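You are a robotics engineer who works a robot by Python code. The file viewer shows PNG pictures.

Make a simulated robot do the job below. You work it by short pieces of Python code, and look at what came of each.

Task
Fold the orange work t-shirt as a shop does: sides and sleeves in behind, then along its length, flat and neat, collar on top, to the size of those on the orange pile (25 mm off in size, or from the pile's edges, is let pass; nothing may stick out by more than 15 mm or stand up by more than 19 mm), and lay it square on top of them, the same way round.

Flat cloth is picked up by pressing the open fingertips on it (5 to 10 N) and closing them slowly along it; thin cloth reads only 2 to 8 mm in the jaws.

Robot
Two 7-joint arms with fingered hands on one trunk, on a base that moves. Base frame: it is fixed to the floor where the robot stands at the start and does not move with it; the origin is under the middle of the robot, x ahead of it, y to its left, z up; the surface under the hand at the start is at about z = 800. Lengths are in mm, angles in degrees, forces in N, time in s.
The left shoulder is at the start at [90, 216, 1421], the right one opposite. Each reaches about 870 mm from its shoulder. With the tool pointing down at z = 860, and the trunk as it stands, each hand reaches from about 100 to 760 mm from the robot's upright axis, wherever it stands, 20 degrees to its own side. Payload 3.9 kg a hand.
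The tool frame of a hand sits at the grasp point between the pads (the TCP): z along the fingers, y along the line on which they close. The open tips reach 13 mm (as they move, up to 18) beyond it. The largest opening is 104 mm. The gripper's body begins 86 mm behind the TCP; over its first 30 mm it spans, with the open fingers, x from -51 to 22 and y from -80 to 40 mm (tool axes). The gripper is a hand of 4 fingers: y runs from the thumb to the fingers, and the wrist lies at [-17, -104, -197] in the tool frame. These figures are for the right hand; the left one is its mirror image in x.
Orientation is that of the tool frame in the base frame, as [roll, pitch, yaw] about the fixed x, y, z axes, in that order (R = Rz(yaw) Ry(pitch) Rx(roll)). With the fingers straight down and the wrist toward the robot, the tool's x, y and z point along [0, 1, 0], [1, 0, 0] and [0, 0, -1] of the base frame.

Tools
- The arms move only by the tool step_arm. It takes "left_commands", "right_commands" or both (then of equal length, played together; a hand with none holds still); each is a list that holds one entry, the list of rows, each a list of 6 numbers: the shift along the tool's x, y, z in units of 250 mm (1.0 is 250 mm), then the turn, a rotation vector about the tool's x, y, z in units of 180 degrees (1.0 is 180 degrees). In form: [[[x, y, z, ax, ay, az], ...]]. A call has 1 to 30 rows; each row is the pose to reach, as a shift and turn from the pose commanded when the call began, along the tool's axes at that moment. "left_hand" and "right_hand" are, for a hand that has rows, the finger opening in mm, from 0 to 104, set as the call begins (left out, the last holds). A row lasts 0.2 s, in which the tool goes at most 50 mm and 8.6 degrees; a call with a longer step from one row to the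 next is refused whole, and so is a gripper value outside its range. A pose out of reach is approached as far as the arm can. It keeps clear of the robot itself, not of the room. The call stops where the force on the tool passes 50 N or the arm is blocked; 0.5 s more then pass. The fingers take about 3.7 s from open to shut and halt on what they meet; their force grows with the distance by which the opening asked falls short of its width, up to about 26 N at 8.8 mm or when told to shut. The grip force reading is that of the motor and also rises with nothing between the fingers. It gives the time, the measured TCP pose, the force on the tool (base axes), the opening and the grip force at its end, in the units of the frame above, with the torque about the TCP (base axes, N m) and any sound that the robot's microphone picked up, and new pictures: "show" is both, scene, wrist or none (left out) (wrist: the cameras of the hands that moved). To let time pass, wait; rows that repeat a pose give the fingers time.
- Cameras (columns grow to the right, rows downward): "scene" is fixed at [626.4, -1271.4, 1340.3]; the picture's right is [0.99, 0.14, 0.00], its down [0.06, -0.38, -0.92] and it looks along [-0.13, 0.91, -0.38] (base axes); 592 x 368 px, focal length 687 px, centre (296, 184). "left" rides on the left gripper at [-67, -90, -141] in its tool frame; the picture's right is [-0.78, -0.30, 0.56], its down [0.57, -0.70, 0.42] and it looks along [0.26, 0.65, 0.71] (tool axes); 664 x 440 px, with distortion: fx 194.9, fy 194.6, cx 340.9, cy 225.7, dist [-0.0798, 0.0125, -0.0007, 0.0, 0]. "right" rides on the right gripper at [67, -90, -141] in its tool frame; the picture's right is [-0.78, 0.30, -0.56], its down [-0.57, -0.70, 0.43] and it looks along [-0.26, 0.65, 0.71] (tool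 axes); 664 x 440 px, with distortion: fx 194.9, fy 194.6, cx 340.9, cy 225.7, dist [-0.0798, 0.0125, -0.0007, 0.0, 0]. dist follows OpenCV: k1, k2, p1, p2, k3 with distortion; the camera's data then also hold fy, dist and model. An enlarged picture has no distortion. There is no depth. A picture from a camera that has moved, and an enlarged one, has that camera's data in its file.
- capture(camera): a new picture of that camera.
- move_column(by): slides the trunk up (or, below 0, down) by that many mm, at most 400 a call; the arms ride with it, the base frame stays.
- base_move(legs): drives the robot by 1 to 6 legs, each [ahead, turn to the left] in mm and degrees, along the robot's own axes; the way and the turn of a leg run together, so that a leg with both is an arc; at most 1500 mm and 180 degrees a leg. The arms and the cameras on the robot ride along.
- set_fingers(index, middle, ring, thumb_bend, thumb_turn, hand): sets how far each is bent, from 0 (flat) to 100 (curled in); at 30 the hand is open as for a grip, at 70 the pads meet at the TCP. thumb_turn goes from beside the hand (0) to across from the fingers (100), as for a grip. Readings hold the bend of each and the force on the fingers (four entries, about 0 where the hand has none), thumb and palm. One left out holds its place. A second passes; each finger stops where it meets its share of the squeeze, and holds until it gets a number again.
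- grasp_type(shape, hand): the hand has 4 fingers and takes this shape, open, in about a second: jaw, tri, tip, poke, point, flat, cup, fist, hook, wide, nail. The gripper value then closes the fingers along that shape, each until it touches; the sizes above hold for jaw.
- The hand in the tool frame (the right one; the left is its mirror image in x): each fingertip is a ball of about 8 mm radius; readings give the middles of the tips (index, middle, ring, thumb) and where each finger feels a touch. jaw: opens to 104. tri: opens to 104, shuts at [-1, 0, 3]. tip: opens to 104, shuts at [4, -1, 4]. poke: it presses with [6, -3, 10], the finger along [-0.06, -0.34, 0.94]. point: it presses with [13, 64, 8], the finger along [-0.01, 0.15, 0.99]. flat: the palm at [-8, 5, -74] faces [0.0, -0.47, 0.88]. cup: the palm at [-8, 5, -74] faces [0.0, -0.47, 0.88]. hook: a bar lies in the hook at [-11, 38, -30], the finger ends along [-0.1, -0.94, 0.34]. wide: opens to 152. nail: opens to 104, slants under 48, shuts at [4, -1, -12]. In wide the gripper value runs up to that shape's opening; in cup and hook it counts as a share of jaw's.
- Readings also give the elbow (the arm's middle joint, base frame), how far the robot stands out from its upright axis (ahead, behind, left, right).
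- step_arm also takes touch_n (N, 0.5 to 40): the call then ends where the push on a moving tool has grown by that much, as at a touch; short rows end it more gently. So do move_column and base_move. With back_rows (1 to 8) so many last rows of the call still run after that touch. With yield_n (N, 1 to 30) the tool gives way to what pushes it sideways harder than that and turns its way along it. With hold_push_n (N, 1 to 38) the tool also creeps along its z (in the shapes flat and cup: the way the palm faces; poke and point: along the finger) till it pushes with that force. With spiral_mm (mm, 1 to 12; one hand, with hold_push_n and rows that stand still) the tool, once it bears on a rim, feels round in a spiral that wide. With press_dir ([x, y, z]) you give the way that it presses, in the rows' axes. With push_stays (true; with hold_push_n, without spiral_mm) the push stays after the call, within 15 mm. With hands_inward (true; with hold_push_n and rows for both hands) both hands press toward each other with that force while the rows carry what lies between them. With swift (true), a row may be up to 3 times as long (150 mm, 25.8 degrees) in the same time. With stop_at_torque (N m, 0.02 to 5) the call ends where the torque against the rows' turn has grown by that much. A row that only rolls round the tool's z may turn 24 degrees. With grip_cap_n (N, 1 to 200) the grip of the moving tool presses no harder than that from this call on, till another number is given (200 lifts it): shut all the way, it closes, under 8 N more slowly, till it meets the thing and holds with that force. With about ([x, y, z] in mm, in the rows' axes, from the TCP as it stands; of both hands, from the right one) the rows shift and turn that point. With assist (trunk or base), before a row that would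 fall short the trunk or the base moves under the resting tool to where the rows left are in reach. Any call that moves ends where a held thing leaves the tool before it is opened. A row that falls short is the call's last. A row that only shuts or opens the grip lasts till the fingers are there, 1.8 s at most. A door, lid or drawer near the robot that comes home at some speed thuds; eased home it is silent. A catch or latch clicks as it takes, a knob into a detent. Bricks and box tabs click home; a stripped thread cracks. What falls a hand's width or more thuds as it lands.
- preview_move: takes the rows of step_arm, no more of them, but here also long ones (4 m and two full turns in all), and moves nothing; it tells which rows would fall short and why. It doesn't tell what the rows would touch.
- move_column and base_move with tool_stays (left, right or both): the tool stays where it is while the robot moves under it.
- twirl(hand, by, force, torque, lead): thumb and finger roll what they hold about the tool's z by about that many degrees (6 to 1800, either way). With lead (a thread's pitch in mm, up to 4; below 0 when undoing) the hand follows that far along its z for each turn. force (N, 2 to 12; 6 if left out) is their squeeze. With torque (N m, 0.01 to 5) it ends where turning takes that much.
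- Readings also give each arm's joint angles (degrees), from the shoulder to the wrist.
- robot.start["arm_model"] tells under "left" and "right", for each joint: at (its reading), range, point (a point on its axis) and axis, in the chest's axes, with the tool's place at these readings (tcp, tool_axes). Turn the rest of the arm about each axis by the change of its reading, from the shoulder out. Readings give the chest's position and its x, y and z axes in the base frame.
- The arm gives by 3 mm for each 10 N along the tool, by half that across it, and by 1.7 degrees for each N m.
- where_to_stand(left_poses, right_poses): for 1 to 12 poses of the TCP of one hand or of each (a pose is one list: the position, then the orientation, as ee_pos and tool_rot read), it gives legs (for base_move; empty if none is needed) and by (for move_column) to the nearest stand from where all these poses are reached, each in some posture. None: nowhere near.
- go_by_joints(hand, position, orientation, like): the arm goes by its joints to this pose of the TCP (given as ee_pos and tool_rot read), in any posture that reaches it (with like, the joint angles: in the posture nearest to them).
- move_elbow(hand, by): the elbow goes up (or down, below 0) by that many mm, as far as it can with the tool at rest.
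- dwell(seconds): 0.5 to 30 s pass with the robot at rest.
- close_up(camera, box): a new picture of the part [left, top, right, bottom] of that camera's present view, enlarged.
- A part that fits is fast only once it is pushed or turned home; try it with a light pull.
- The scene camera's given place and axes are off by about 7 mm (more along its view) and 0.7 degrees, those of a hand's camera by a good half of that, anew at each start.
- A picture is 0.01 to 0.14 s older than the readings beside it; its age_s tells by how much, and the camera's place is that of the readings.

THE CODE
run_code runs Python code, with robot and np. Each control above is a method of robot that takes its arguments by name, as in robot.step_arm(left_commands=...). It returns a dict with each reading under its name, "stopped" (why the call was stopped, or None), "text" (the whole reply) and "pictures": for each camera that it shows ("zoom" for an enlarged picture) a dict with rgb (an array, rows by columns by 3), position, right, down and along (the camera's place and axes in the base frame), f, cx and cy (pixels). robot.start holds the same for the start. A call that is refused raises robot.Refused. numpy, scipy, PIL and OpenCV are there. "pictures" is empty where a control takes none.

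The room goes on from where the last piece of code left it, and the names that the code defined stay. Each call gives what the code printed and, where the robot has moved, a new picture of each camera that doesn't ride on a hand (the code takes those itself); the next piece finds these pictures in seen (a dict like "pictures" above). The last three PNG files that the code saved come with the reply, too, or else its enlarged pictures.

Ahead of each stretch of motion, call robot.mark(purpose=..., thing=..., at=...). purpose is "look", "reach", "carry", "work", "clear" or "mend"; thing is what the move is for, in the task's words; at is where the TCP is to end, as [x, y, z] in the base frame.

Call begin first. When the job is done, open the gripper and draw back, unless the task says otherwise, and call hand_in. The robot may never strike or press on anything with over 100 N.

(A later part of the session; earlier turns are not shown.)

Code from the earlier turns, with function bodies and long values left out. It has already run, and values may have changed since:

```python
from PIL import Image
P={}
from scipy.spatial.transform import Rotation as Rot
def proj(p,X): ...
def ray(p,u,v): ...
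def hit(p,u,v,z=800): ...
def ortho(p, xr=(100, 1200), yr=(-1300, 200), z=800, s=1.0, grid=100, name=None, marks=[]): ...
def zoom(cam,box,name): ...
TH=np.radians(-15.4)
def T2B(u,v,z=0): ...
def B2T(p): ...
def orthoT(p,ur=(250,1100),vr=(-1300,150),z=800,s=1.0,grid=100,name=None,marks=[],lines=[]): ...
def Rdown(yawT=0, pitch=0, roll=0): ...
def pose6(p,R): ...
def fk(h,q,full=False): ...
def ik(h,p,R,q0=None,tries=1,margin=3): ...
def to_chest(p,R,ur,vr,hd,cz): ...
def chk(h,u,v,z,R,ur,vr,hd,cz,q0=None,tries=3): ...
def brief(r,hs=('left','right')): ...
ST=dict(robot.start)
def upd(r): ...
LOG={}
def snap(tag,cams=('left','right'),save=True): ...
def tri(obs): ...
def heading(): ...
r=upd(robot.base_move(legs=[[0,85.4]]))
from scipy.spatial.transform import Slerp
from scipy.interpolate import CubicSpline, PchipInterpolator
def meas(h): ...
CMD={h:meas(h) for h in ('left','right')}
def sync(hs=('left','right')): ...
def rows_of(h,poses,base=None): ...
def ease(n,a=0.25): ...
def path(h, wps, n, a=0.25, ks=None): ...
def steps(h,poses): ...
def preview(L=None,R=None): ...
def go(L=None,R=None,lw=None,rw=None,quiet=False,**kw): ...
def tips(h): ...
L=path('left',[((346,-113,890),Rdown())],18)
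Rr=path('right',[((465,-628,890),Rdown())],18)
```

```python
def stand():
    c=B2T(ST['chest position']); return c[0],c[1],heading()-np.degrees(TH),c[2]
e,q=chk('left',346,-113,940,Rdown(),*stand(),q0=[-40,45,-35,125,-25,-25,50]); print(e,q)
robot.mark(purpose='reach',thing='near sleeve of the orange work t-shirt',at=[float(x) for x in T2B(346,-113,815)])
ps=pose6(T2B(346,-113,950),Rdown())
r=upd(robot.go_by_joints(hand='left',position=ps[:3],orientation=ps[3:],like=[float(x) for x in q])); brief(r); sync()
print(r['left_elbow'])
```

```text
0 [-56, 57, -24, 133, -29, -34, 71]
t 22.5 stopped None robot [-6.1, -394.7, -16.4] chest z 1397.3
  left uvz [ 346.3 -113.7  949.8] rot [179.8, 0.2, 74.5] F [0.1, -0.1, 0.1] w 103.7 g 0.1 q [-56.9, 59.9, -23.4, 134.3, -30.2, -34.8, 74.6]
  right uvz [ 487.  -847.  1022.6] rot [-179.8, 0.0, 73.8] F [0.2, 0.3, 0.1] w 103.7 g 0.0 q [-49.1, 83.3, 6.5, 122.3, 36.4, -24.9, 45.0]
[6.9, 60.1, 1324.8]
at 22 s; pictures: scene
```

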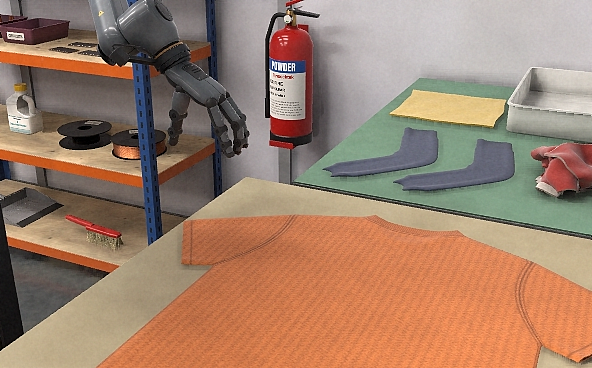

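```python
robot.mark(purpose='reach',thing='near sleeve and near hem corner of the orange work t-shirt',at=[float(x) for x in T2B(346,-113,815)])
L=path('left',[((346,-113,850),Rdown())],13); Rr=path('right',[((468,-660,890),Rdown()),((465,-628,850),Rdown())],13)
r=go(L,Rr,lw=44,rw=44)
print(r['left_fingertips'],r['right_fingertips'],r['left_bend'])
snap('4')
a=orthoT(P['left'],ur=(250,550),vr=(-300,50),s=2,grid=50,z=802,marks=tips('left')); b=orthoT(P['right'],ur=(350,650),vr=(-800,-450),s=2,grid=50,z=802,marks=tips('right'))
def side(ims,name):
    W=Image.new('RGB',(sum(i.width for i in ims),max(i.height for i in ims))); x=0
    for i in ims: W.paste(i,(x,0)); x+=i.width
    W.save(name)
side([a,b],'o.png')
```

```text
t 25.6 stopped None robot [-6.1, -394.7, -16.4] chest z 1397.4
  left uvz [ 345.4 -112.7  850.2] rot [-180.0, -0.3, 74.4] F [0.4, 0.0, 0.2] w 44.1 g 0.0 q [-46.6, 46.5, -29.9, 113.5, -37.9, -26.7, 75.0]
  right uvz [ 464.6 -627.5  849.7] rot [-180.0, 0.2, 74.6] F [0.1, 0.1, 0.2] w 44.5 g 0.2 q [-24.4, 37.5, -33.9, 109.1, -14.7, -39.7, 52.2]
  >> ["left joints allow a turn about the tool's z of: [320.0, -80.0]", "right joints allow a turn about the tool's z of: [80.0, -60.0]"]
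[[-9.2, 30.3, 4.3], [10.6, 29.8, 3.7], [31.9, 30.4, 0.5], [0.3, -30.9, 3.3]] [[9.5, 29.4, 4.4], [-10.9, 30.1, 4.6], [-31.9, 30.1, 0.7], [-0.2, -31.1, 2.9]] [53.0, 53.0, 53.0, 52.0, 100.0]
at 26 s; pictures: scene, left.png, right.png, o.png
```

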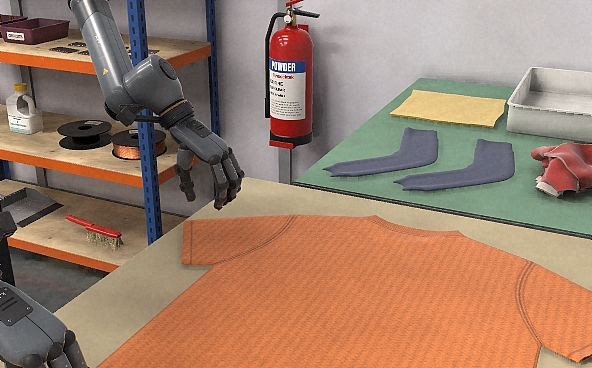

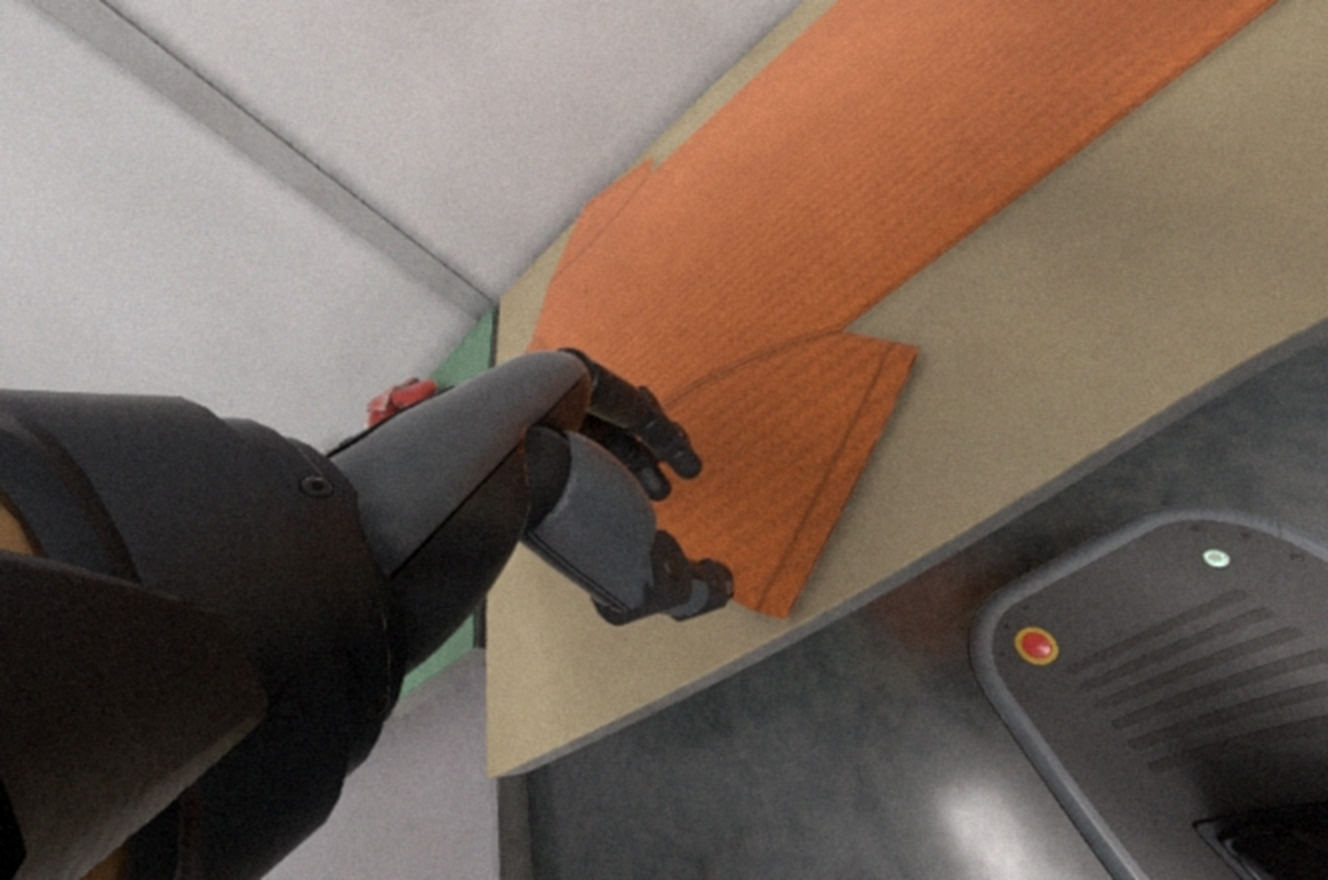

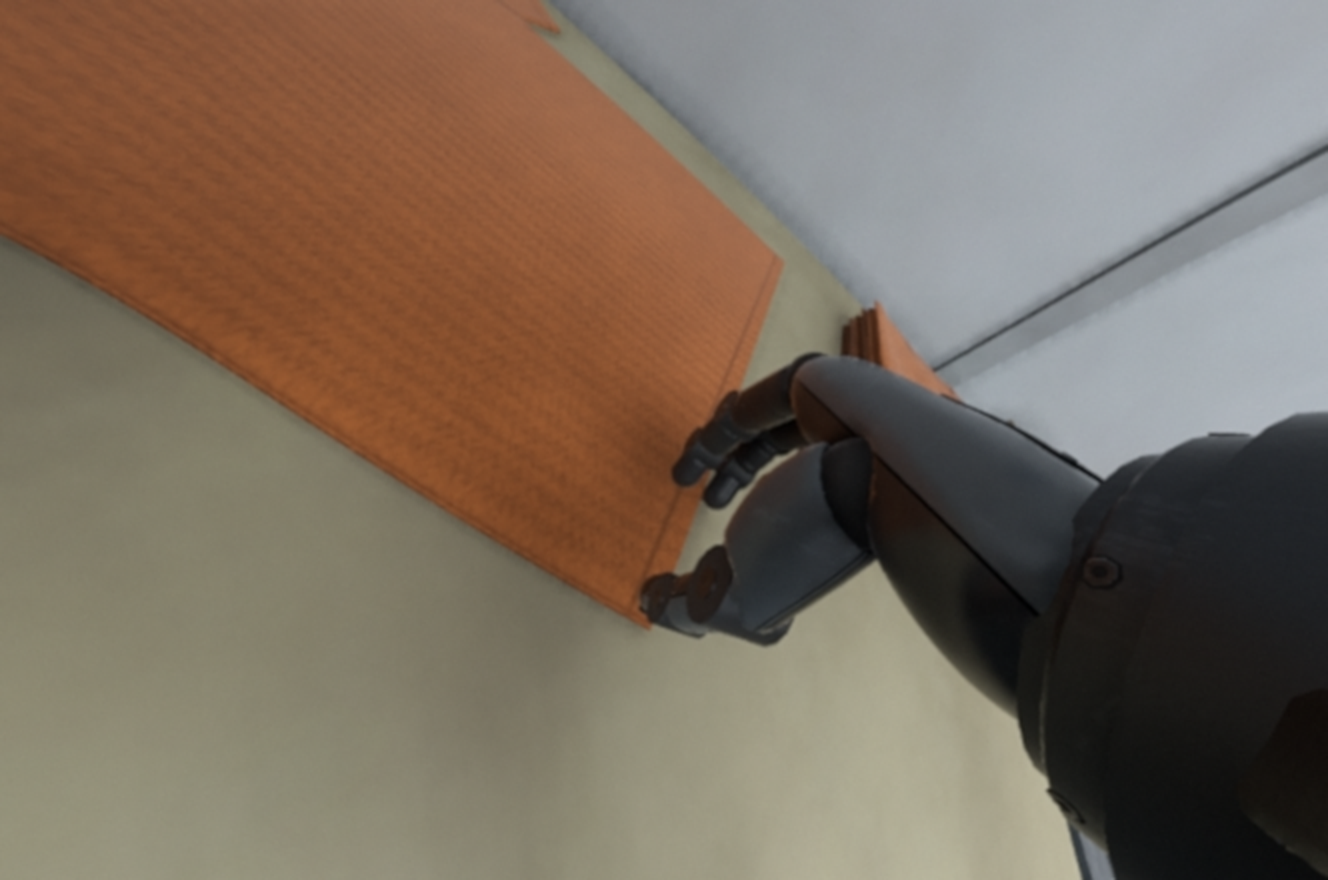

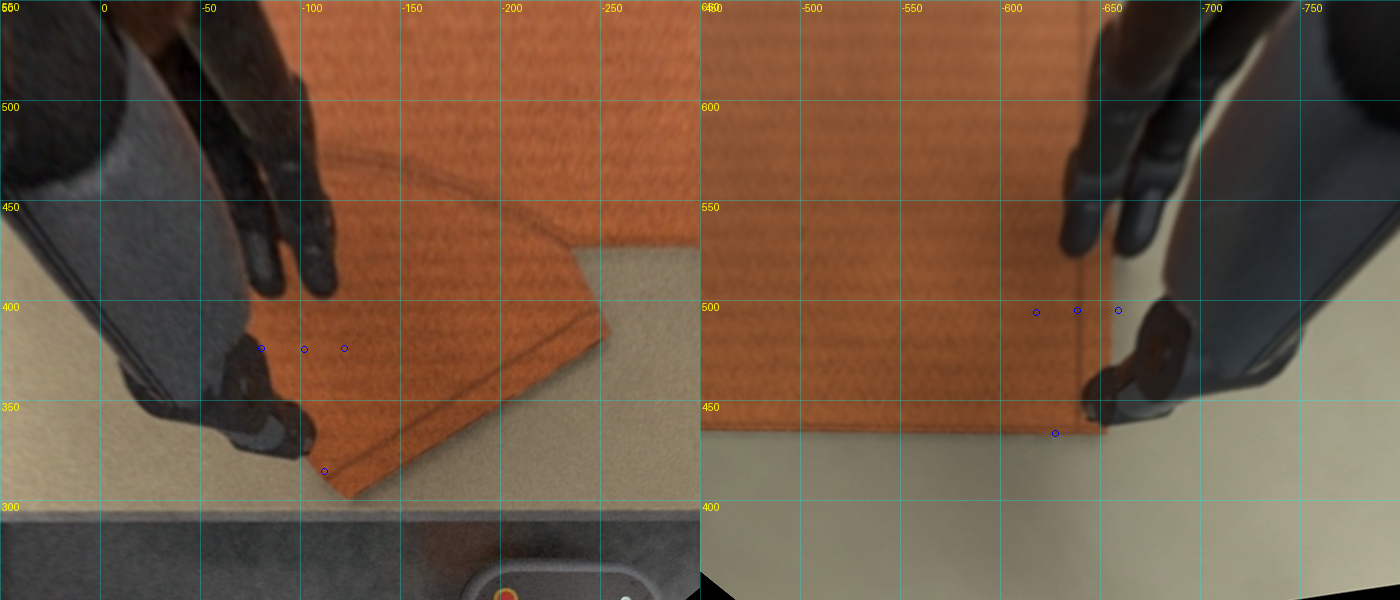

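```python
_=zoom('left',[355,240,465,315],'z1.png')
_=zoom('left',[400,150,510,223],'z2.png')
_=zoom('scene',[170,205,270,275],'z3.png')
```

```text
at 26 s; pictures: z1.png, z2.png, z3.png
```

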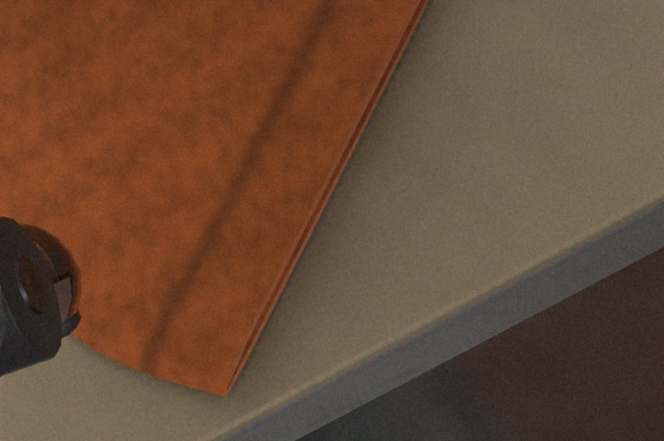

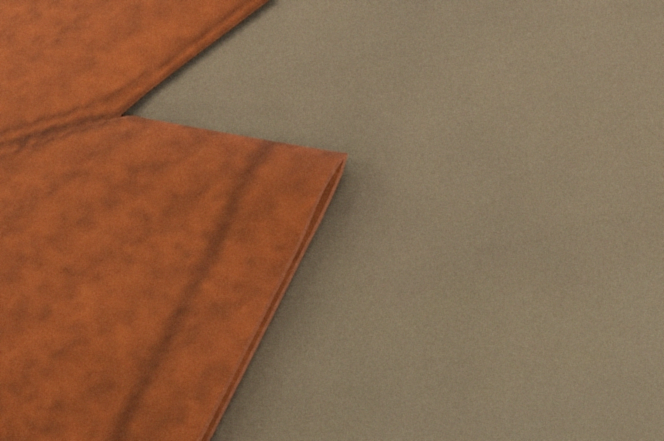

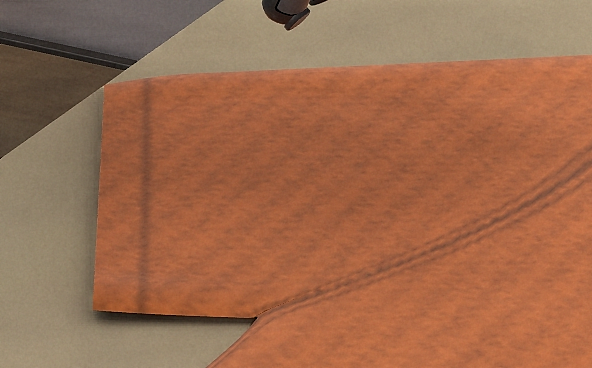

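```python
L=path('left',[((347,-123,822),Rdown())],4); Rr=path('right',[((474,-628,822),Rdown())],4)
r=go(L,Rr)
r=go([CMD['left']]*6,[CMD['right']]*6,hold_push_n=7)
for h in ('left','right'): print(h,tips(h),r[h+'_finger forces'])
print(r['text'])
```

```text
t 26.7 stopped None robot [-6.1, -394.7, -16.4] chest z 1397.1
  left uvz [ 347.  -122.1  822. ] rot [-180.0, -0.3, 74.3] F [0.0, 0.1, 0.4] w 44.1 g 0.1 q [-43.5, 42.2, -31.6, 107.2, -41.5, -25.0, 76.5]
  right uvz [ 473.9 -627.6  821.7] rot [-179.9, 0.1, 74.7] F [0.3, 0.2, 0.0] w 44.5 g 0.0 q [-21.7, 34.4, -34.3, 102.0, -15.8, -36.2, 52.4]
  >> ["left joints allow a turn about the tool's z of: [330.0, -80.0]", "right joints allow a turn about the tool's z of: [80.0, -340.0]"]
t 28.4 stopped None robot [-6.1, -394.7, -16.4] chest z 1397.5
  left uvz [ 346.1 -122.1  810.1] rot [179.8, -0.3, 74.8] F [-0.2, 0.7, 6.4] w 44.3 g 0.0 q [-42.9, 39.5, -31.0, 104.1, -43.3, -23.5, 77.0]
  right uvz [ 474.4 -628.1  815.7] rot [179.5, 0.2, 74.7] F [-1.2, -0.2, 8.7] w 43.5 g 0.1 q [-21.6, 33.3, -34.0, 100.1, -17.0, -34.7, 52.6]
  >> ["left joints allow a turn about the tool's z of: [320.0, -70.0]", "right joints allow a turn about the tool's z of: [70.0, -340.0]"]
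left [[ 376.5 -131.1  805.9]
 [ 374.9 -111.1  805.7]
 [ 376.4  -90.1  809.9]
 [ 315.3 -121.9  806.7]] [0.1, 0.0, 0.0, 0.0, 0.0, 0.0]
right [[ 503.5 -618.9  811.8]
 [ 503.2 -639.   811.8]
 [ 504.6 -659.9  815.4]
 [ 443.3 -628.3  812.5]] [0.1, 0.0, 0.1, 0.0, 0.0, 0.0]
t: 28.4
left_ee_pos: [301.3, -209.6, 810.1]
left_tool_rot: [179.8, -0.3, 74.8]
left_wrist_force: [-0.2, 0.7, 6.4]
left_mean force: [0.15, 0.23, 1.84]
left_wrist_torque: [-0.02, -0.01, 0.02]
left_width: 44.3
left_grip_force: 0.0
left_shape: jaw
left_bend: [53.0, 54.0, 53.0, 52.0, 100.0]
left_finger forces: [0.1, 0.0, 0.0, 0.0, 0.0, 0.0]
left_fingertips: [[-9.2, 30.3, 4.3], [10.8, 28.8, 4.6], [31.9, 30.4, 0.5], [0.3, -30.9, 3.3]]
left_joint angles: [-42.9, 39.5, -31.0, 104.1, -43.3, -23.5, 77.0]
left_elbow: [-5.9, -4.0, 1223.0]
right_ee_pos: [290.6, -731.5, 815.7]
right_tool_rot: [179.5, 0.2, 74.7]
right_wrist_force: [-1.2, -0.2, 8.7]
right_mean force: [-0.54, -0.28, 4.68]
right_wrist_torque: [-0.08, -0.11, -0.02]
right_width: 43.5
right_grip_force: 0.1
right_shape: jaw
right_bend: [54.0, 54.0, 53.0, 53.0, 100.0]
right_finger forces: [0.1, 0.0, 0.1, 0.0, 0.0, 0.0]
right_fingertips: [[9.1, 29.1, 4.1], [-11.0, 28.7, 4.2], [-31.9, 30.1, 0.7], [-0.2, -31.1, 2.9]]
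right_joint angles: [-21.6, 33.3, -34.0, 100.1, -17.0, -34.7, 52.6]
right_elbow: [-128.0, -741.1, 1158.1]
left joints allow a turn about the tool's z of: [320.0, -70.0]
right joints allow a turn about the tool's z of: [70.0, -340.0]
trunk travel left (down, up): [-850.0, 90.0]
robot x, y, heading: [-6.1, -394.7, -16.4]
stands out: [440.0, 240.0, 460.0, 440.0]
chest position: [-7.8, -396.2, 1397.5]
chest axes: [[0.9588, -0.284, 0.0012], [0.284, 0.9588, -0.0002], [-0.0011, 0.0005, 1.0]]
at 28 s; pictures: scene
```

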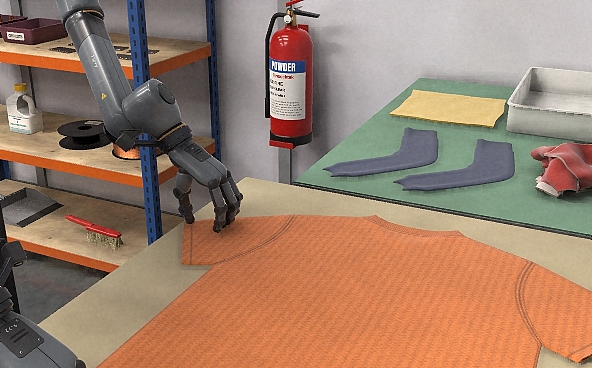

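```python
robot.mark(purpose='work',thing='near side and sleeve of the orange work t-shirt',at=[float(x) for x in T2B(367,-123,812)])
def pinchrows(h,shift,n=8,tot=12,delay=0):
    p,R=CMD[h]; return [(p+R[:,1]*shift*np.clip((i+1-delay)/n,0,1),R) for i in range(tot)]
r=go(pinchrows('left',19),pinchrows('right',19),lw=0,rw=0,hold_push_n=7)
for h in ('left','right'): print(h,tips(h),r[h+'_finger forces'])
snap('5',save=False)
a=zoom('left',[290,200,470,320],'z1.png'); b=zoom('right',[240,200,420,320],'z2.png'); c=zoom('scene',[160,170,320,270],'z3.png')
```

```text
t 31.3 stopped None robot [-6.2, -394.7, -16.4] chest z 1397.4
  left uvz [ 363.6 -121.9  809.1] rot [-179.8, -0.3, 74.8] F [-3.4, 1.8, 6.9] w 0.0 g 25.8 q [-39.2, 41.1, -32.8, 104.1, -38.6, -25.8, 75.2]
  right uvz [ 493.  -627.1  816.2] rot [179.8, 0.1, 74.7] F [-0.6, 1.1, 6.8] w 0.0 g 26.2 q [-18.1, 33.2, -34.6, 98.5, -14.1, -36.1, 51.5]
  >> ["left joints allow a turn about the tool's z of: [330.0, -80.0]", "right joints allow a turn about the tool's z of: [80.0, -340.0]"]
left [[ 360.6 -128.7  806.9]
 [ 363.3 -110.5  806.8]
 [ 362.8  -93.4  808.5]
 [ 350.6 -119.5  807.2]] [0.1, 0.1, 0.0, 0.1, 0.0, 0.1]
right [[ 496.9 -620.2  811.8]
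 [ 499.3 -638.6  812.2]
 [ 495.  -656.1  815.8]
 [ 481.6 -628.2  811.5]] [0.0, 0.0, 0.1, 0.0, 0.1, 0.0]
at 31 s; pictures: scene, z1.png, z2.png, z3.png
```

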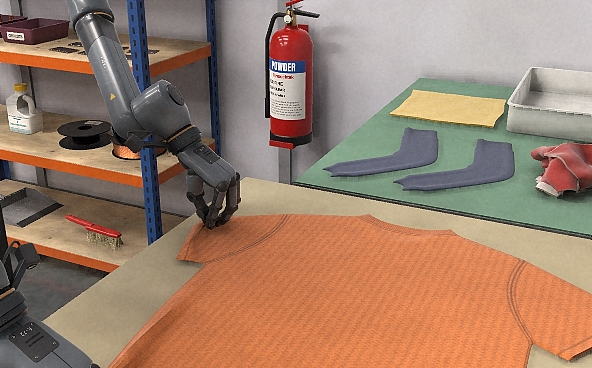

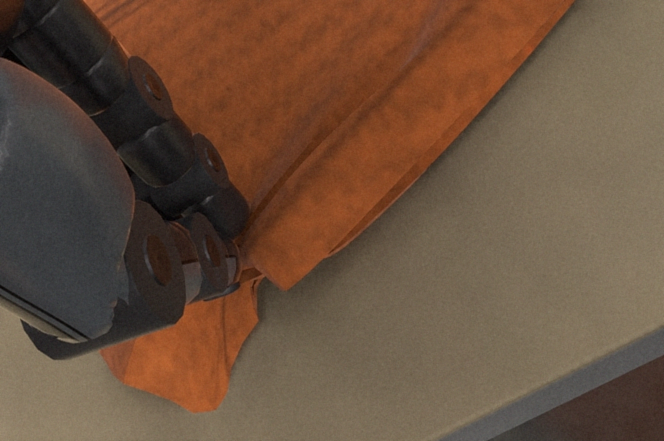

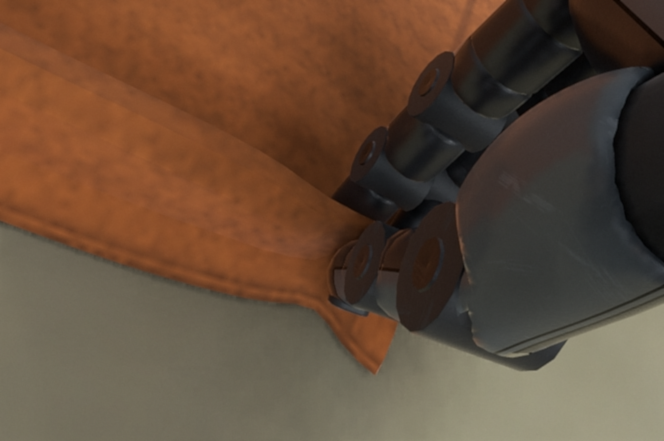

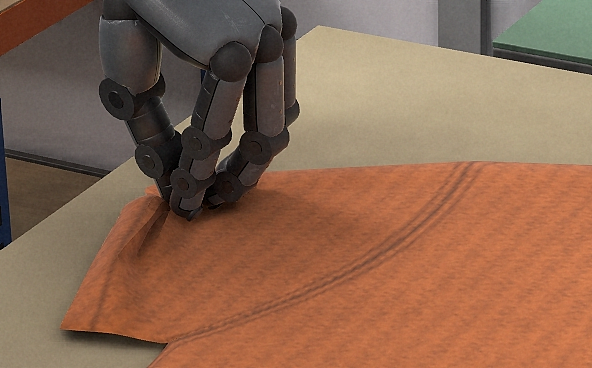

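```python
LOG['5_scene']=seen['scene']
orthoT(seen['scene'],vr=(-700,150),z=803,s=1.3,grid=50,name='o_scene.png')
side([orthoT(P['left'],vr=(-700,0),z=803,s=1,grid=50),orthoT(P['right'],vr=(-750,-50),z=803,s=1,grid=50)],'o.png')
ur,vr,hd,cz=stand()
for cz in (1397,1330,1280):
    print(cz,chk('left',364,-122,810,Rdown(),ur,vr,hd,cz,q0=ST['left_joint angles'],tries=1),[chk('left',717,-122,825,Rdown(0,pt),ur,vr,hd,cz,q0=[30,25,-30,50,10,-40,30],tries=1) for pt in (0,-20,-35)],chk('right',580,-628,828,Rdown(0,-35),ur,vr,hd,cz,q0=ST['right_joint angles'],tries=1))
```

```text
1397 (0, [-39, 41, -33, 104, -39, -25, 75]) [(0, [17, 24, -30, 63, 11, -36, 32]), (0, [33, 19, -28, 45, 29, -54, 17]), (18, [56, 20, -83, 21, 90, -52, 13])] (0, [22, 33, -43, 75, 39, -71, 31])
1330 (0, [-44, 51, -32, 120, -32, -33, 73]) [(0, [14, 28, -27, 79, 14, -47, 32]), (0, [28, 25, -26, 64, 29, -66, 21]), (0, [46, 19, -28, 36, 38, -72, 12])] (0, [20, 37, -38, 89, 40, -81, 33])
1280 (0, [-48, 58, -29, 130, -28, -38, 73]) [(0, [13, 30, -23, 88, 15, -55, 30]), (0, [28, 28, -24, 74, 29, -74, 22]), (0, [42, 24, -27, 52, 39, -82, 16])] (0, [18, 36, -31, 96, 39, -90, 33])
at 31 s; pictures: o_scene.png, o.png
```

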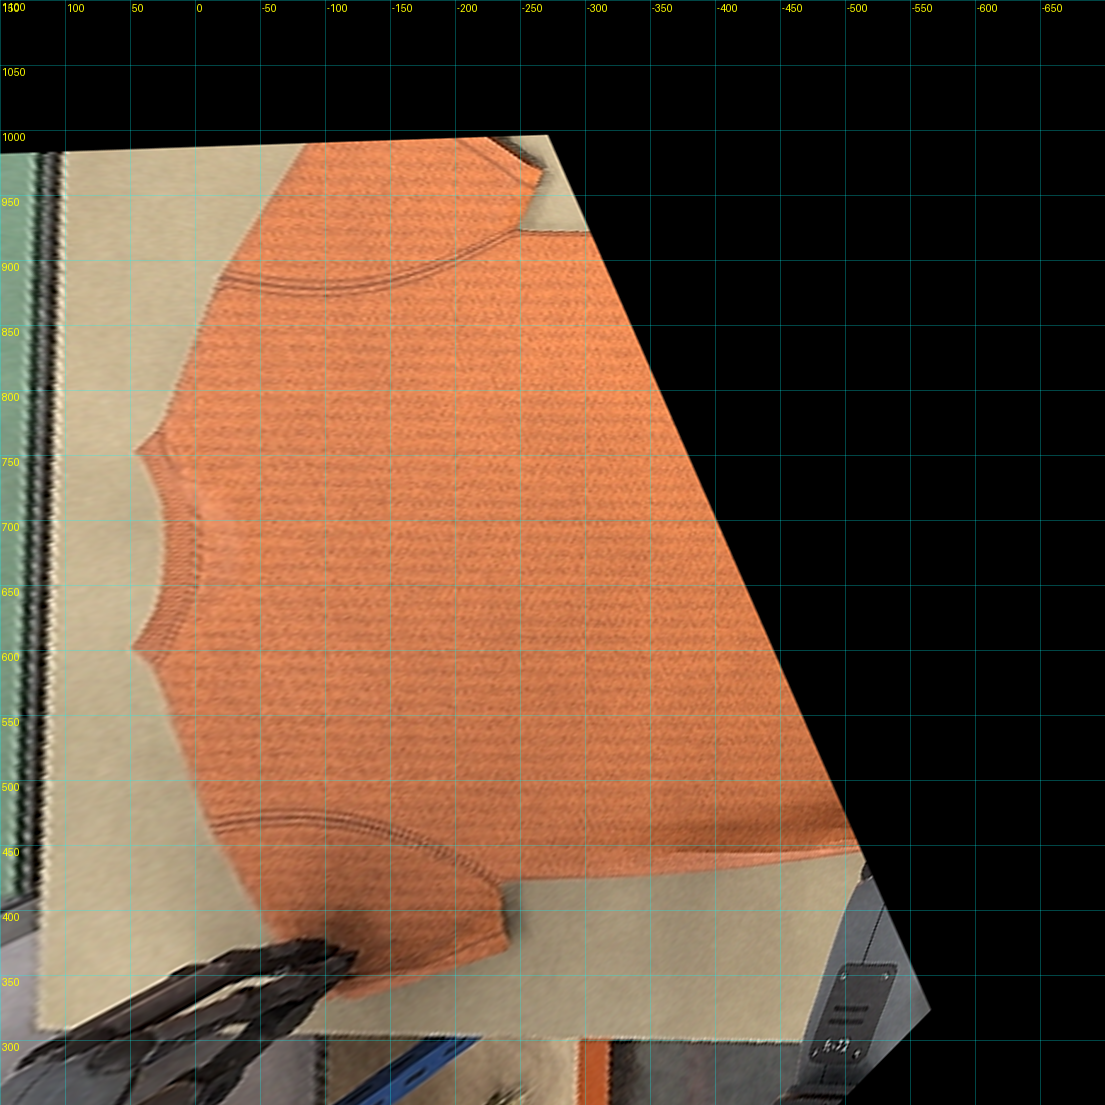

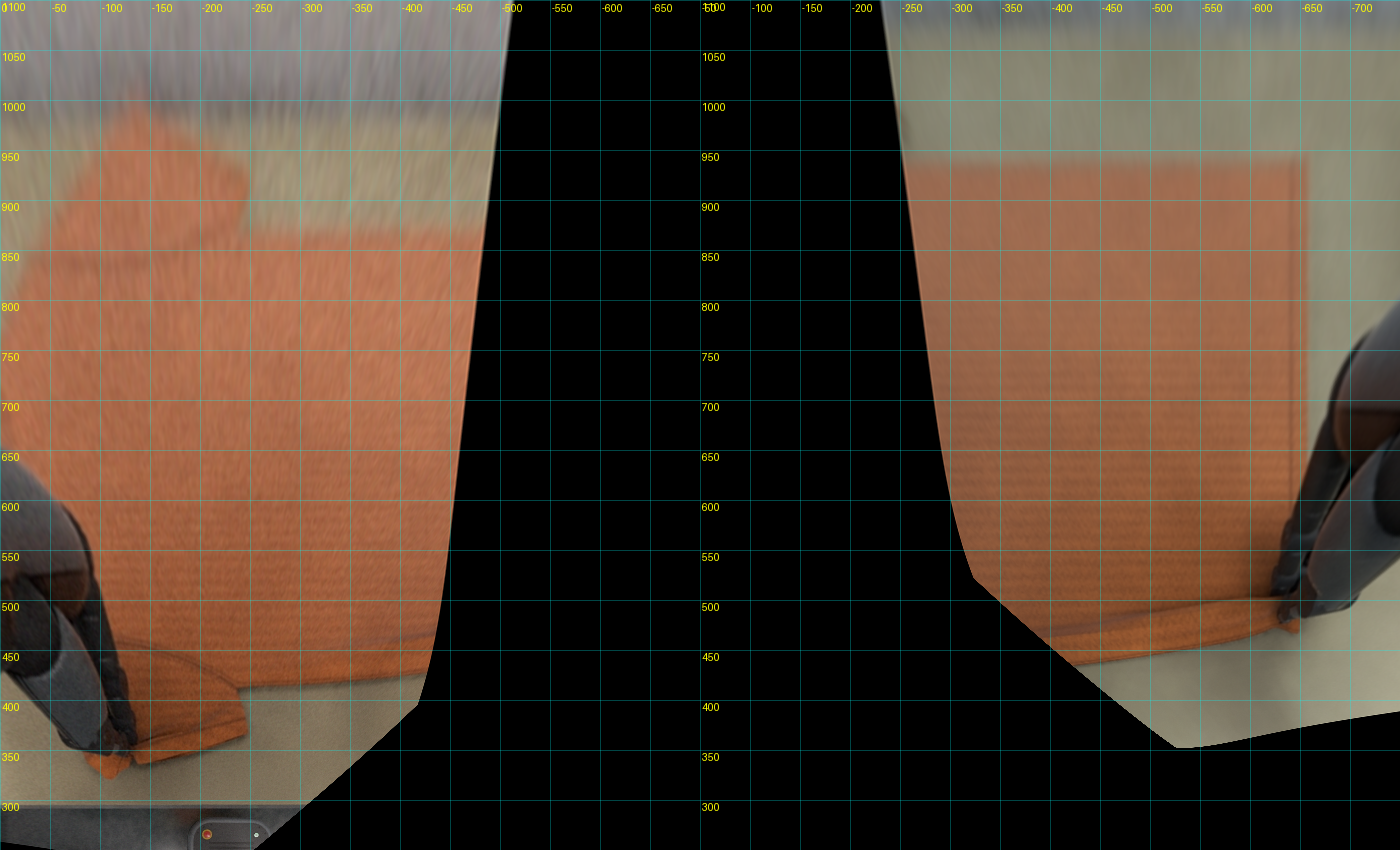

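```python
def arc(u0,uc,u1,v,z0,z1,H,pt0,pt1,th,yaw=0,v1=None,flat=0.05):
    # th in degrees 0..180; H: height of the TCP over the line z0..z1 at the top
    c=np.cos(np.radians(th)); s=np.sin(np.radians(th)); k=1-flat*abs(np.sin(np.radians(2*th)))
    u=uc+(u0-uc)*c*k if c>=0 else uc-(u1-uc)*c*k
    f=th/180; z=z0+(z1-z0)*f+H*s*k
    return T2B(u,v if v1 is None else v+(v1-v)*f,z),Rdown(yaw,pt0+(pt1-pt0)*f)
AL=lambda th: arc(363,530,699,-122,810,822,157,0,-25,th)
AR=lambda th: arc(493,545,595,-627.5,817,828,46,0,-35,th)
ths=90*ease(13)
L=[AL(t) for t in ths]; Rr=[AR(t) for t in ths]
robot.mark(purpose='work',thing='near side and sleeve of the orange work t-shirt',at=[float(x) for x in AL(180)[0]])
r=go(L,Rr)
snap('6')
```

```text
t 32.7 stopped stopped in row 6 (left hand): the held thing left the tool; the commanded pose is now the measured one robot [-6.1, -394.7, -16.4] chest z 1397.3
  left uvz [ 396.1 -122.3  888.7] rot [-175.8, 0.2, 74.2] F [0.2, -0.1, -0.1] w 0.0 g 26.1 q [-35.3, 57.1, -34.9, 123.4, -16.4, -40.7, 67.8]
  right uvz [ 502.8 -628.3  838. ] rot [-173.6, -0.1, 74.4] F [0.2, 0.5, 0.1] w 0.0 g 25.7 q [-13.2, 38.1, -36.3, 104.2, -0.8, -47.1, 47.3]
  >> ["left joints allow a turn about the tool's z of: [330.0, -120.0]", "right joints allow a turn about the tool's z of: [110.0, -50.0]", 'stopped in row 6 (left hand): the held thing left the tool; the commanded pose is now the measured one']
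at 33 s; pictures: scene, left.png, right.png
```

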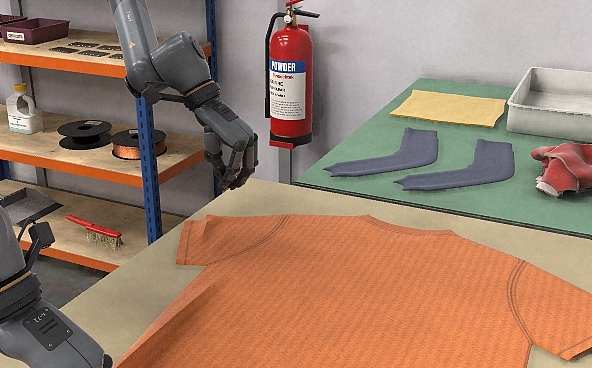

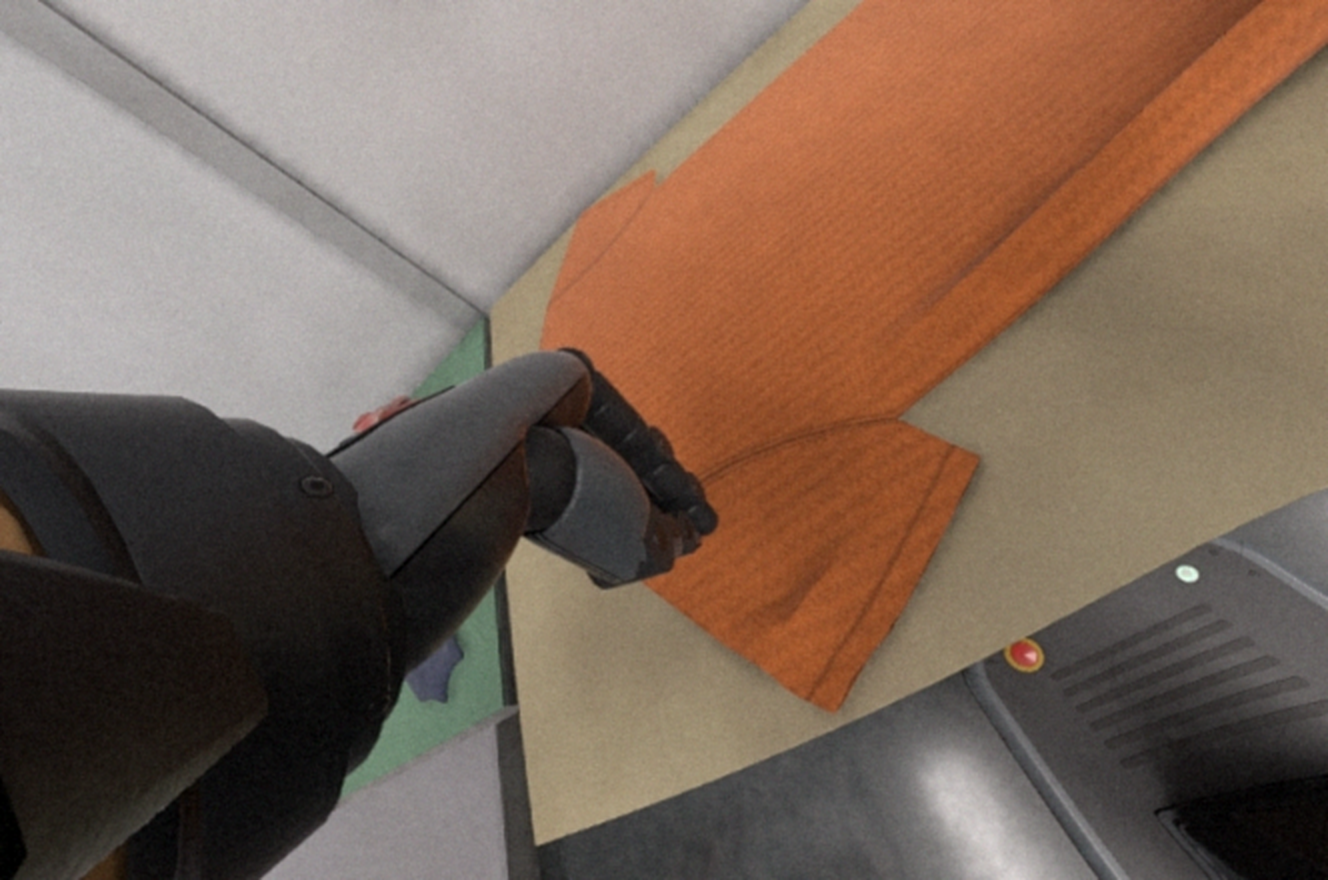

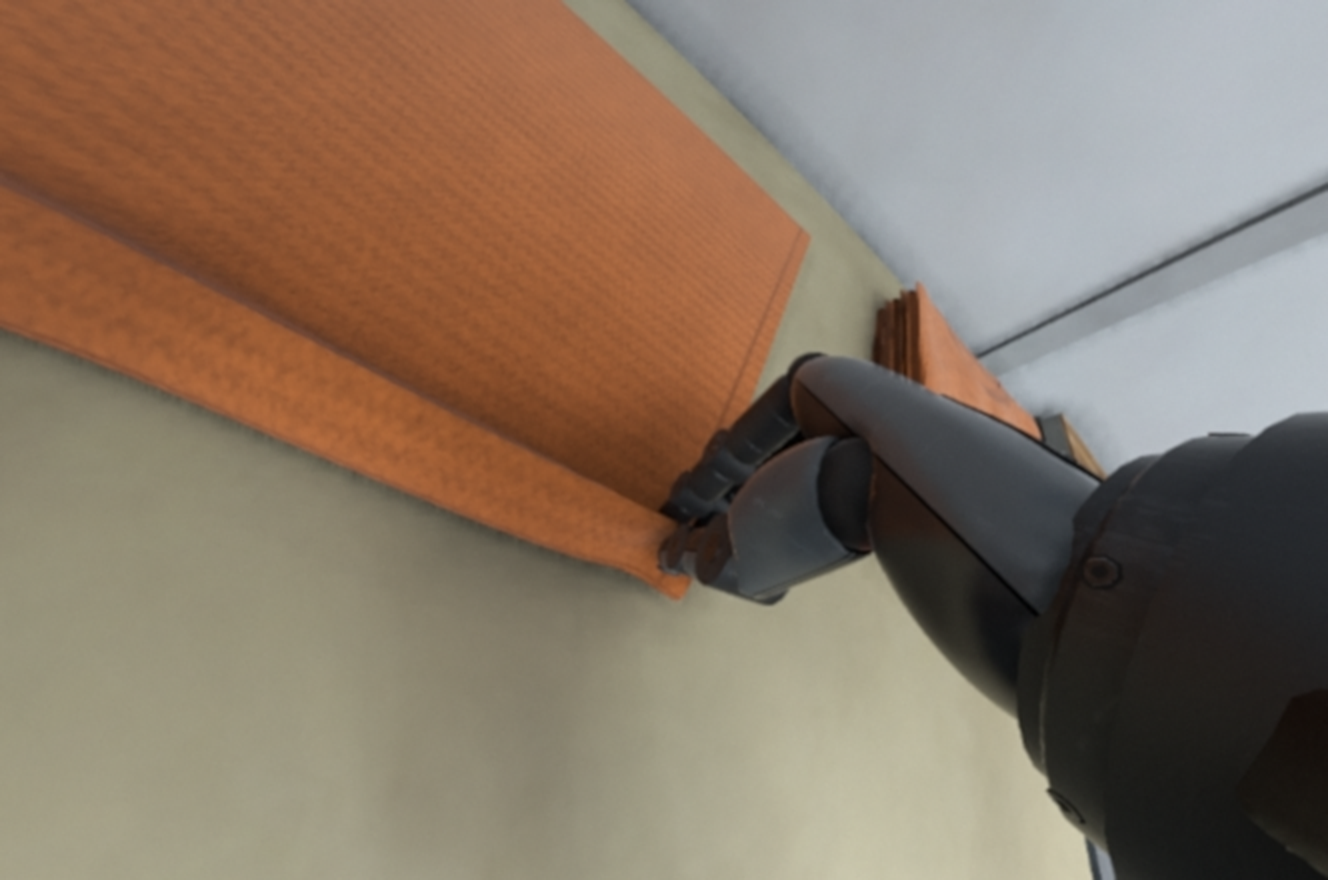

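```python
print(ST['left_fingertips'],ST['right_fingertips'])
a=orthoT(P['left'],ur=(250,550),vr=(-300,50),s=2,grid=50,z=798); b=orthoT(seen['scene'],ur=(250,550),vr=(-300,50),s=2,grid=50,z=803)
side([a,b],'o.png')
b=zoom('right',[285,235,375,305],'z2.png'); c=zoom('scene',[160,190,280,270],'z3.png')
```

```text
[[-6.4, -4.4, 0.2], [11.0, 3.1, 3.8], [30.0, 2.8, 1.5], [4.0, -4.6, 1.8]] [[6.9, 3.9, 4.4], [-11.5, 6.2, 4.0], [-29.0, 1.9, 0.5], [-1.1, -11.4, 4.7]]
at 33 s; pictures: o.png, z2.png, z3.png
```

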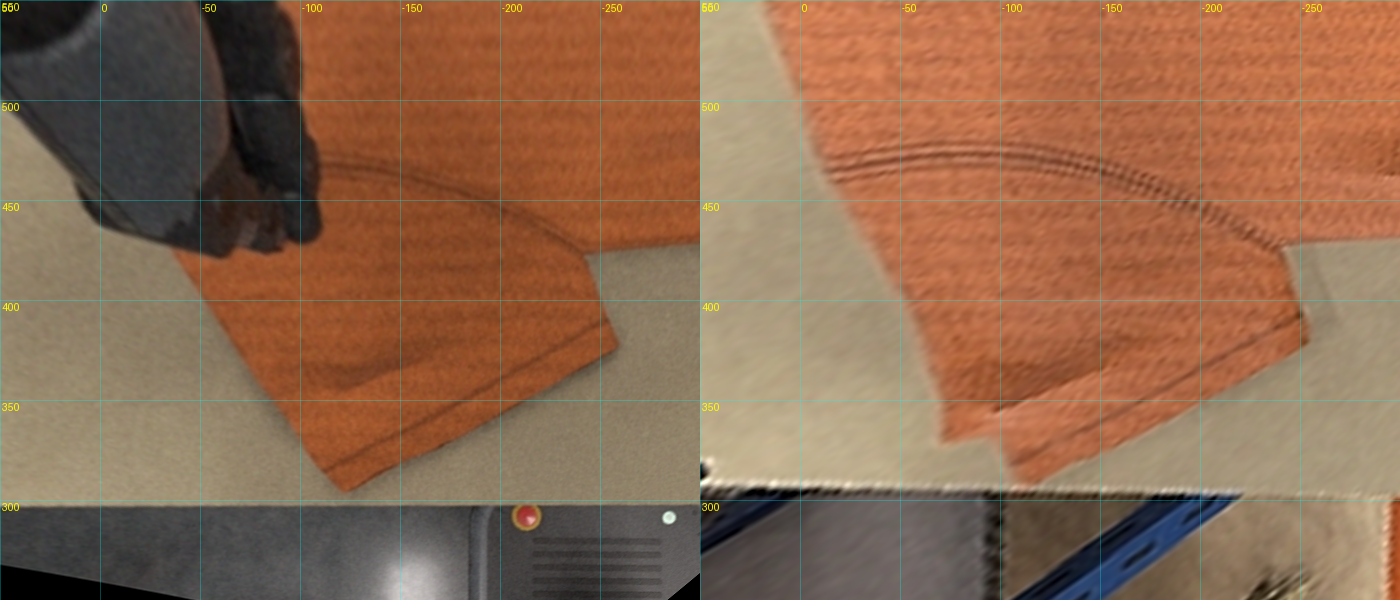

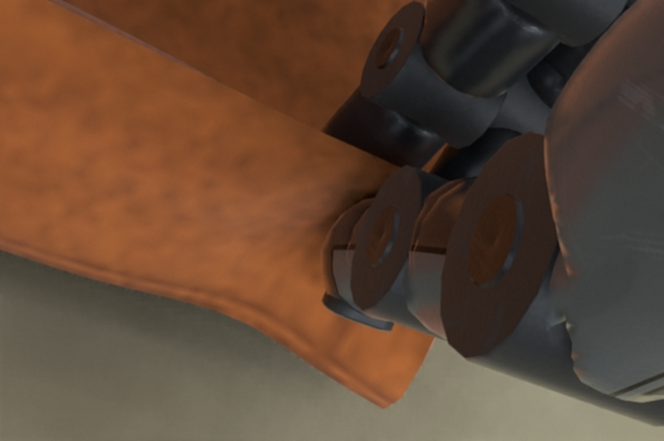

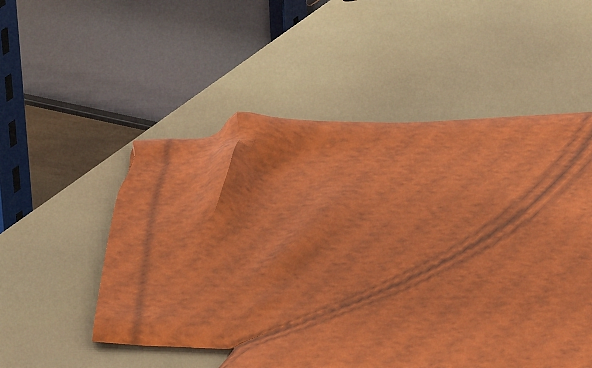

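```python
robot.mark(purpose='mend',thing='near sleeve of the orange work t-shirt',at=[float(x) for x in T2B(360,-133,810)])
L=path('left',[((366,-131,850),Rdown(22)),((360,-133,817),Rdown(28))],12)
r=go(L,lw=56,grip_cap_n=14)
print(r['left_fingertips'])
r=go([CMD['left']]*5,hold_push_n=7)
print(tips('left'),r['left_wrist_torque'])
snap('7',cams=('left',),save=False)
a=zoom('left',[290,200,470,320],'z1.png')
```

```text
t 35.7 stopped None robot [-6.1, -394.7, -16.4] chest z 1397.2
  left uvz [ 360.  -133.4  817.2] rot [179.8, 0.0, 102.6] F [0.2, 0.0, 0.5] w 56.3 g 0.2 q [-41.4, 29.1, -33.2, 105.6, -45.8, -45.5, 91.1]
  >> ["left joints allow a turn about the tool's z of: [360.0, -60.0]"]
[[-10.0, 35.9, 3.8], [10.8, 35.6, 3.2], [32.9, 36.0, -0.5], [-0.2, -37.0, 3.4]]
t 37.0 stopped None robot [-6.1, -394.7, -16.4] chest z 1397.3
  left uvz [ 360.4 -133.1  810.7] rot [-180.0, 0.1, 102.5] F [-0.1, 0.8, 8.4] w 57.1 g 0.1 q [-40.8, 28.6, -33.1, 104.1, -46.0, -44.7, 91.5]
  >> ["left joints allow a turn about the tool's z of: [360.0, -60.0]"]
[[ 396.8 -125.1  806.9]
 [ 386.8 -106.9  807.5]
 [ 376.8  -87.2  811.1]
 [ 327.2 -150.   807.6]] [0.0, 0.22, 0.01]
at 37 s; pictures: scene, z1.png
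```

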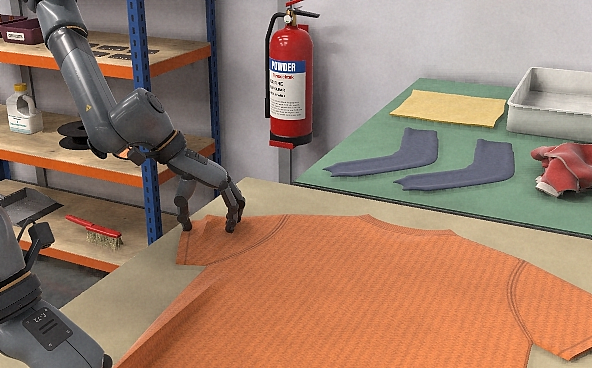

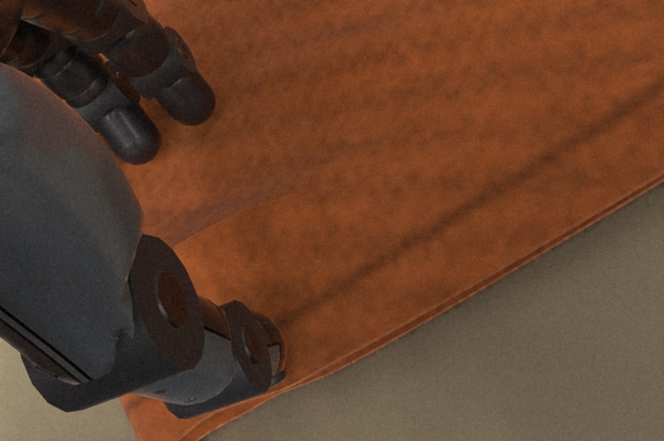

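```python
p,R=CMD['left']; R1=R@Rot.from_euler('x',1.0,degrees=True).as_matrix()
L=[(p+R[:,1]*17*np.clip((i+1)/10,0,1),R1) for i in range(14)]
r=go(L,lw=0,hold_push_n=7)
print(r['left_fingertips'],tips('left'),r['left_wrist_torque'])
a=zoom('left',[290,200,470,320],'z1.png'); c=zoom('scene',[160,170,320,270],'z3.png')
```

```text
t 40.4 stopped None robot [-6.1, -394.7, -16.4] chest z 1397.2
  left uvz [ 374.8 -125.6  811.1] rot [-179.0, 0.0, 102.6] F [-0.2, -0.6, 5.4] w 0.0 g 13.7 q [-38.6, 29.3, -32.4, 104.4, -40.9, -45.6, 88.1]
  >> ["left joints allow a turn about the tool's z of: [350.0, -70.0]"]
[[-7.1, 1.6, 3.8], [10.9, 4.4, 6.2], [29.1, 0.1, 0.2], [2.1, -13.8, 3.9]] [[ 379.5 -131.1  807.3]
 [ 373.5 -113.9  804.8]
 [ 361.2  -99.8  810.9]
 [ 361.6 -130.2  807.4]] [0.01, 0.08, 0.02]
at 40 s; pictures: scene, z1.png, z3.png
```

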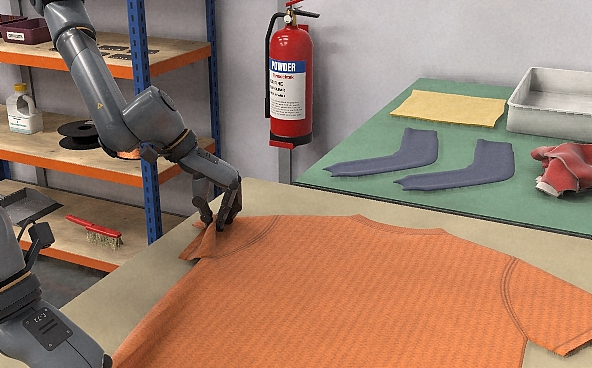

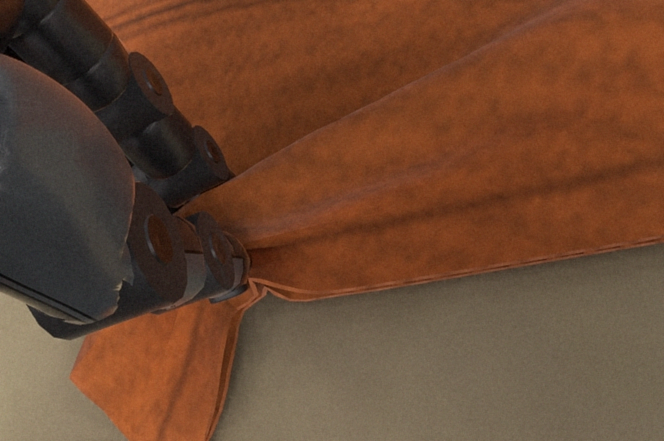

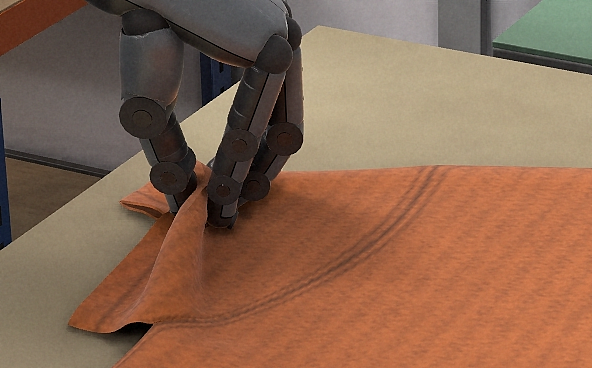

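```python
def arc2(p0,p1,H,R0,R1,th,flat=0.05):
    # half ellipse from p0 to p1 (uvz), R from R0 to R1
    p0=np.array(p0,float); p1=np.array(p1,float); c=np.cos(np.radians(th)); s=np.sin(np.radians(th)); k=1-flat*abs(np.sin(np.radians(2*th)))
    f=th/180; p=(p0+p1)/2+(p0-p1)/2*c*k; p[2]=p0[2]+(p1[2]-p0[2])*f+H*s*k
    return T2B(*p),Slerp([0,1],Rot.from_matrix([R0,R1]))(np.clip(f,0,1)).as_matrix()
AL=lambda th: arc2((375,-125.6,811),(664,-113,820),136,Rdown(28,-1),Rdown(-22,-25),th)
AR=lambda th: arc2((493,-627.5,817),(595,-624,828),46,Rdown(),Rdown(0,-35),th)
e=ease(14)
L=[AL(90*t) for t in e]; Rr=[AR(max(36,90*t)) for t in e]
print(B2T(Rr[0][0]),B2T(CMD['right'][0]))
robot.mark(purpose='work',thing='near side and sleeve of the orange work t-shirt',at=[float(x) for x in AL(180)[0]])
r=go(L,Rr)
print(r['left_fingertips'],r['right_fingertips'])
snap('8')
```

```text
[ 504.70215654 -627.09845541  844.95238252] [ 502.81156666 -628.3354426   838.        ]
t 43.6 stopped None robot [-6.1, -394.7, -16.4] chest z 1397.0
  left uvz [ 518.9 -118.6  949.3] rot [-167.3, -2.6, 77.7] F [0.1, -0.2, -0.2] w 0.0 g 3.2 q [-10.6, 49.4, -28.7, 122.8, 15.7, -69.7, 47.4]
  right uvz [ 543.3 -625.7  868.6] rot [-162.7, 0.2, 74.7] F [0.4, 1.3, 0.6] w 0.0 g 25.7 q [0.6, 39.1, -36.7, 103.0, 18.3, -63.9, 40.3]
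  >> ["left joints allow a turn about the tool's z of: [230.0, -90.0]", "right joints allow a turn about the tool's z of: [160.0, -160.0]"]
[[-6.8, -0.4, 3.2], [11.8, 3.1, 4.0], [29.6, 4.2, 0.6], [3.2, -8.7, 3.0]] [[6.9, 3.9, 4.4], [-11.5, 6.2, 4.0], [-28.6, -0.1, -0.4], [-1.1, -11.4, 4.7]]
at 45 s; pictures: scene, left.png, right.png
```

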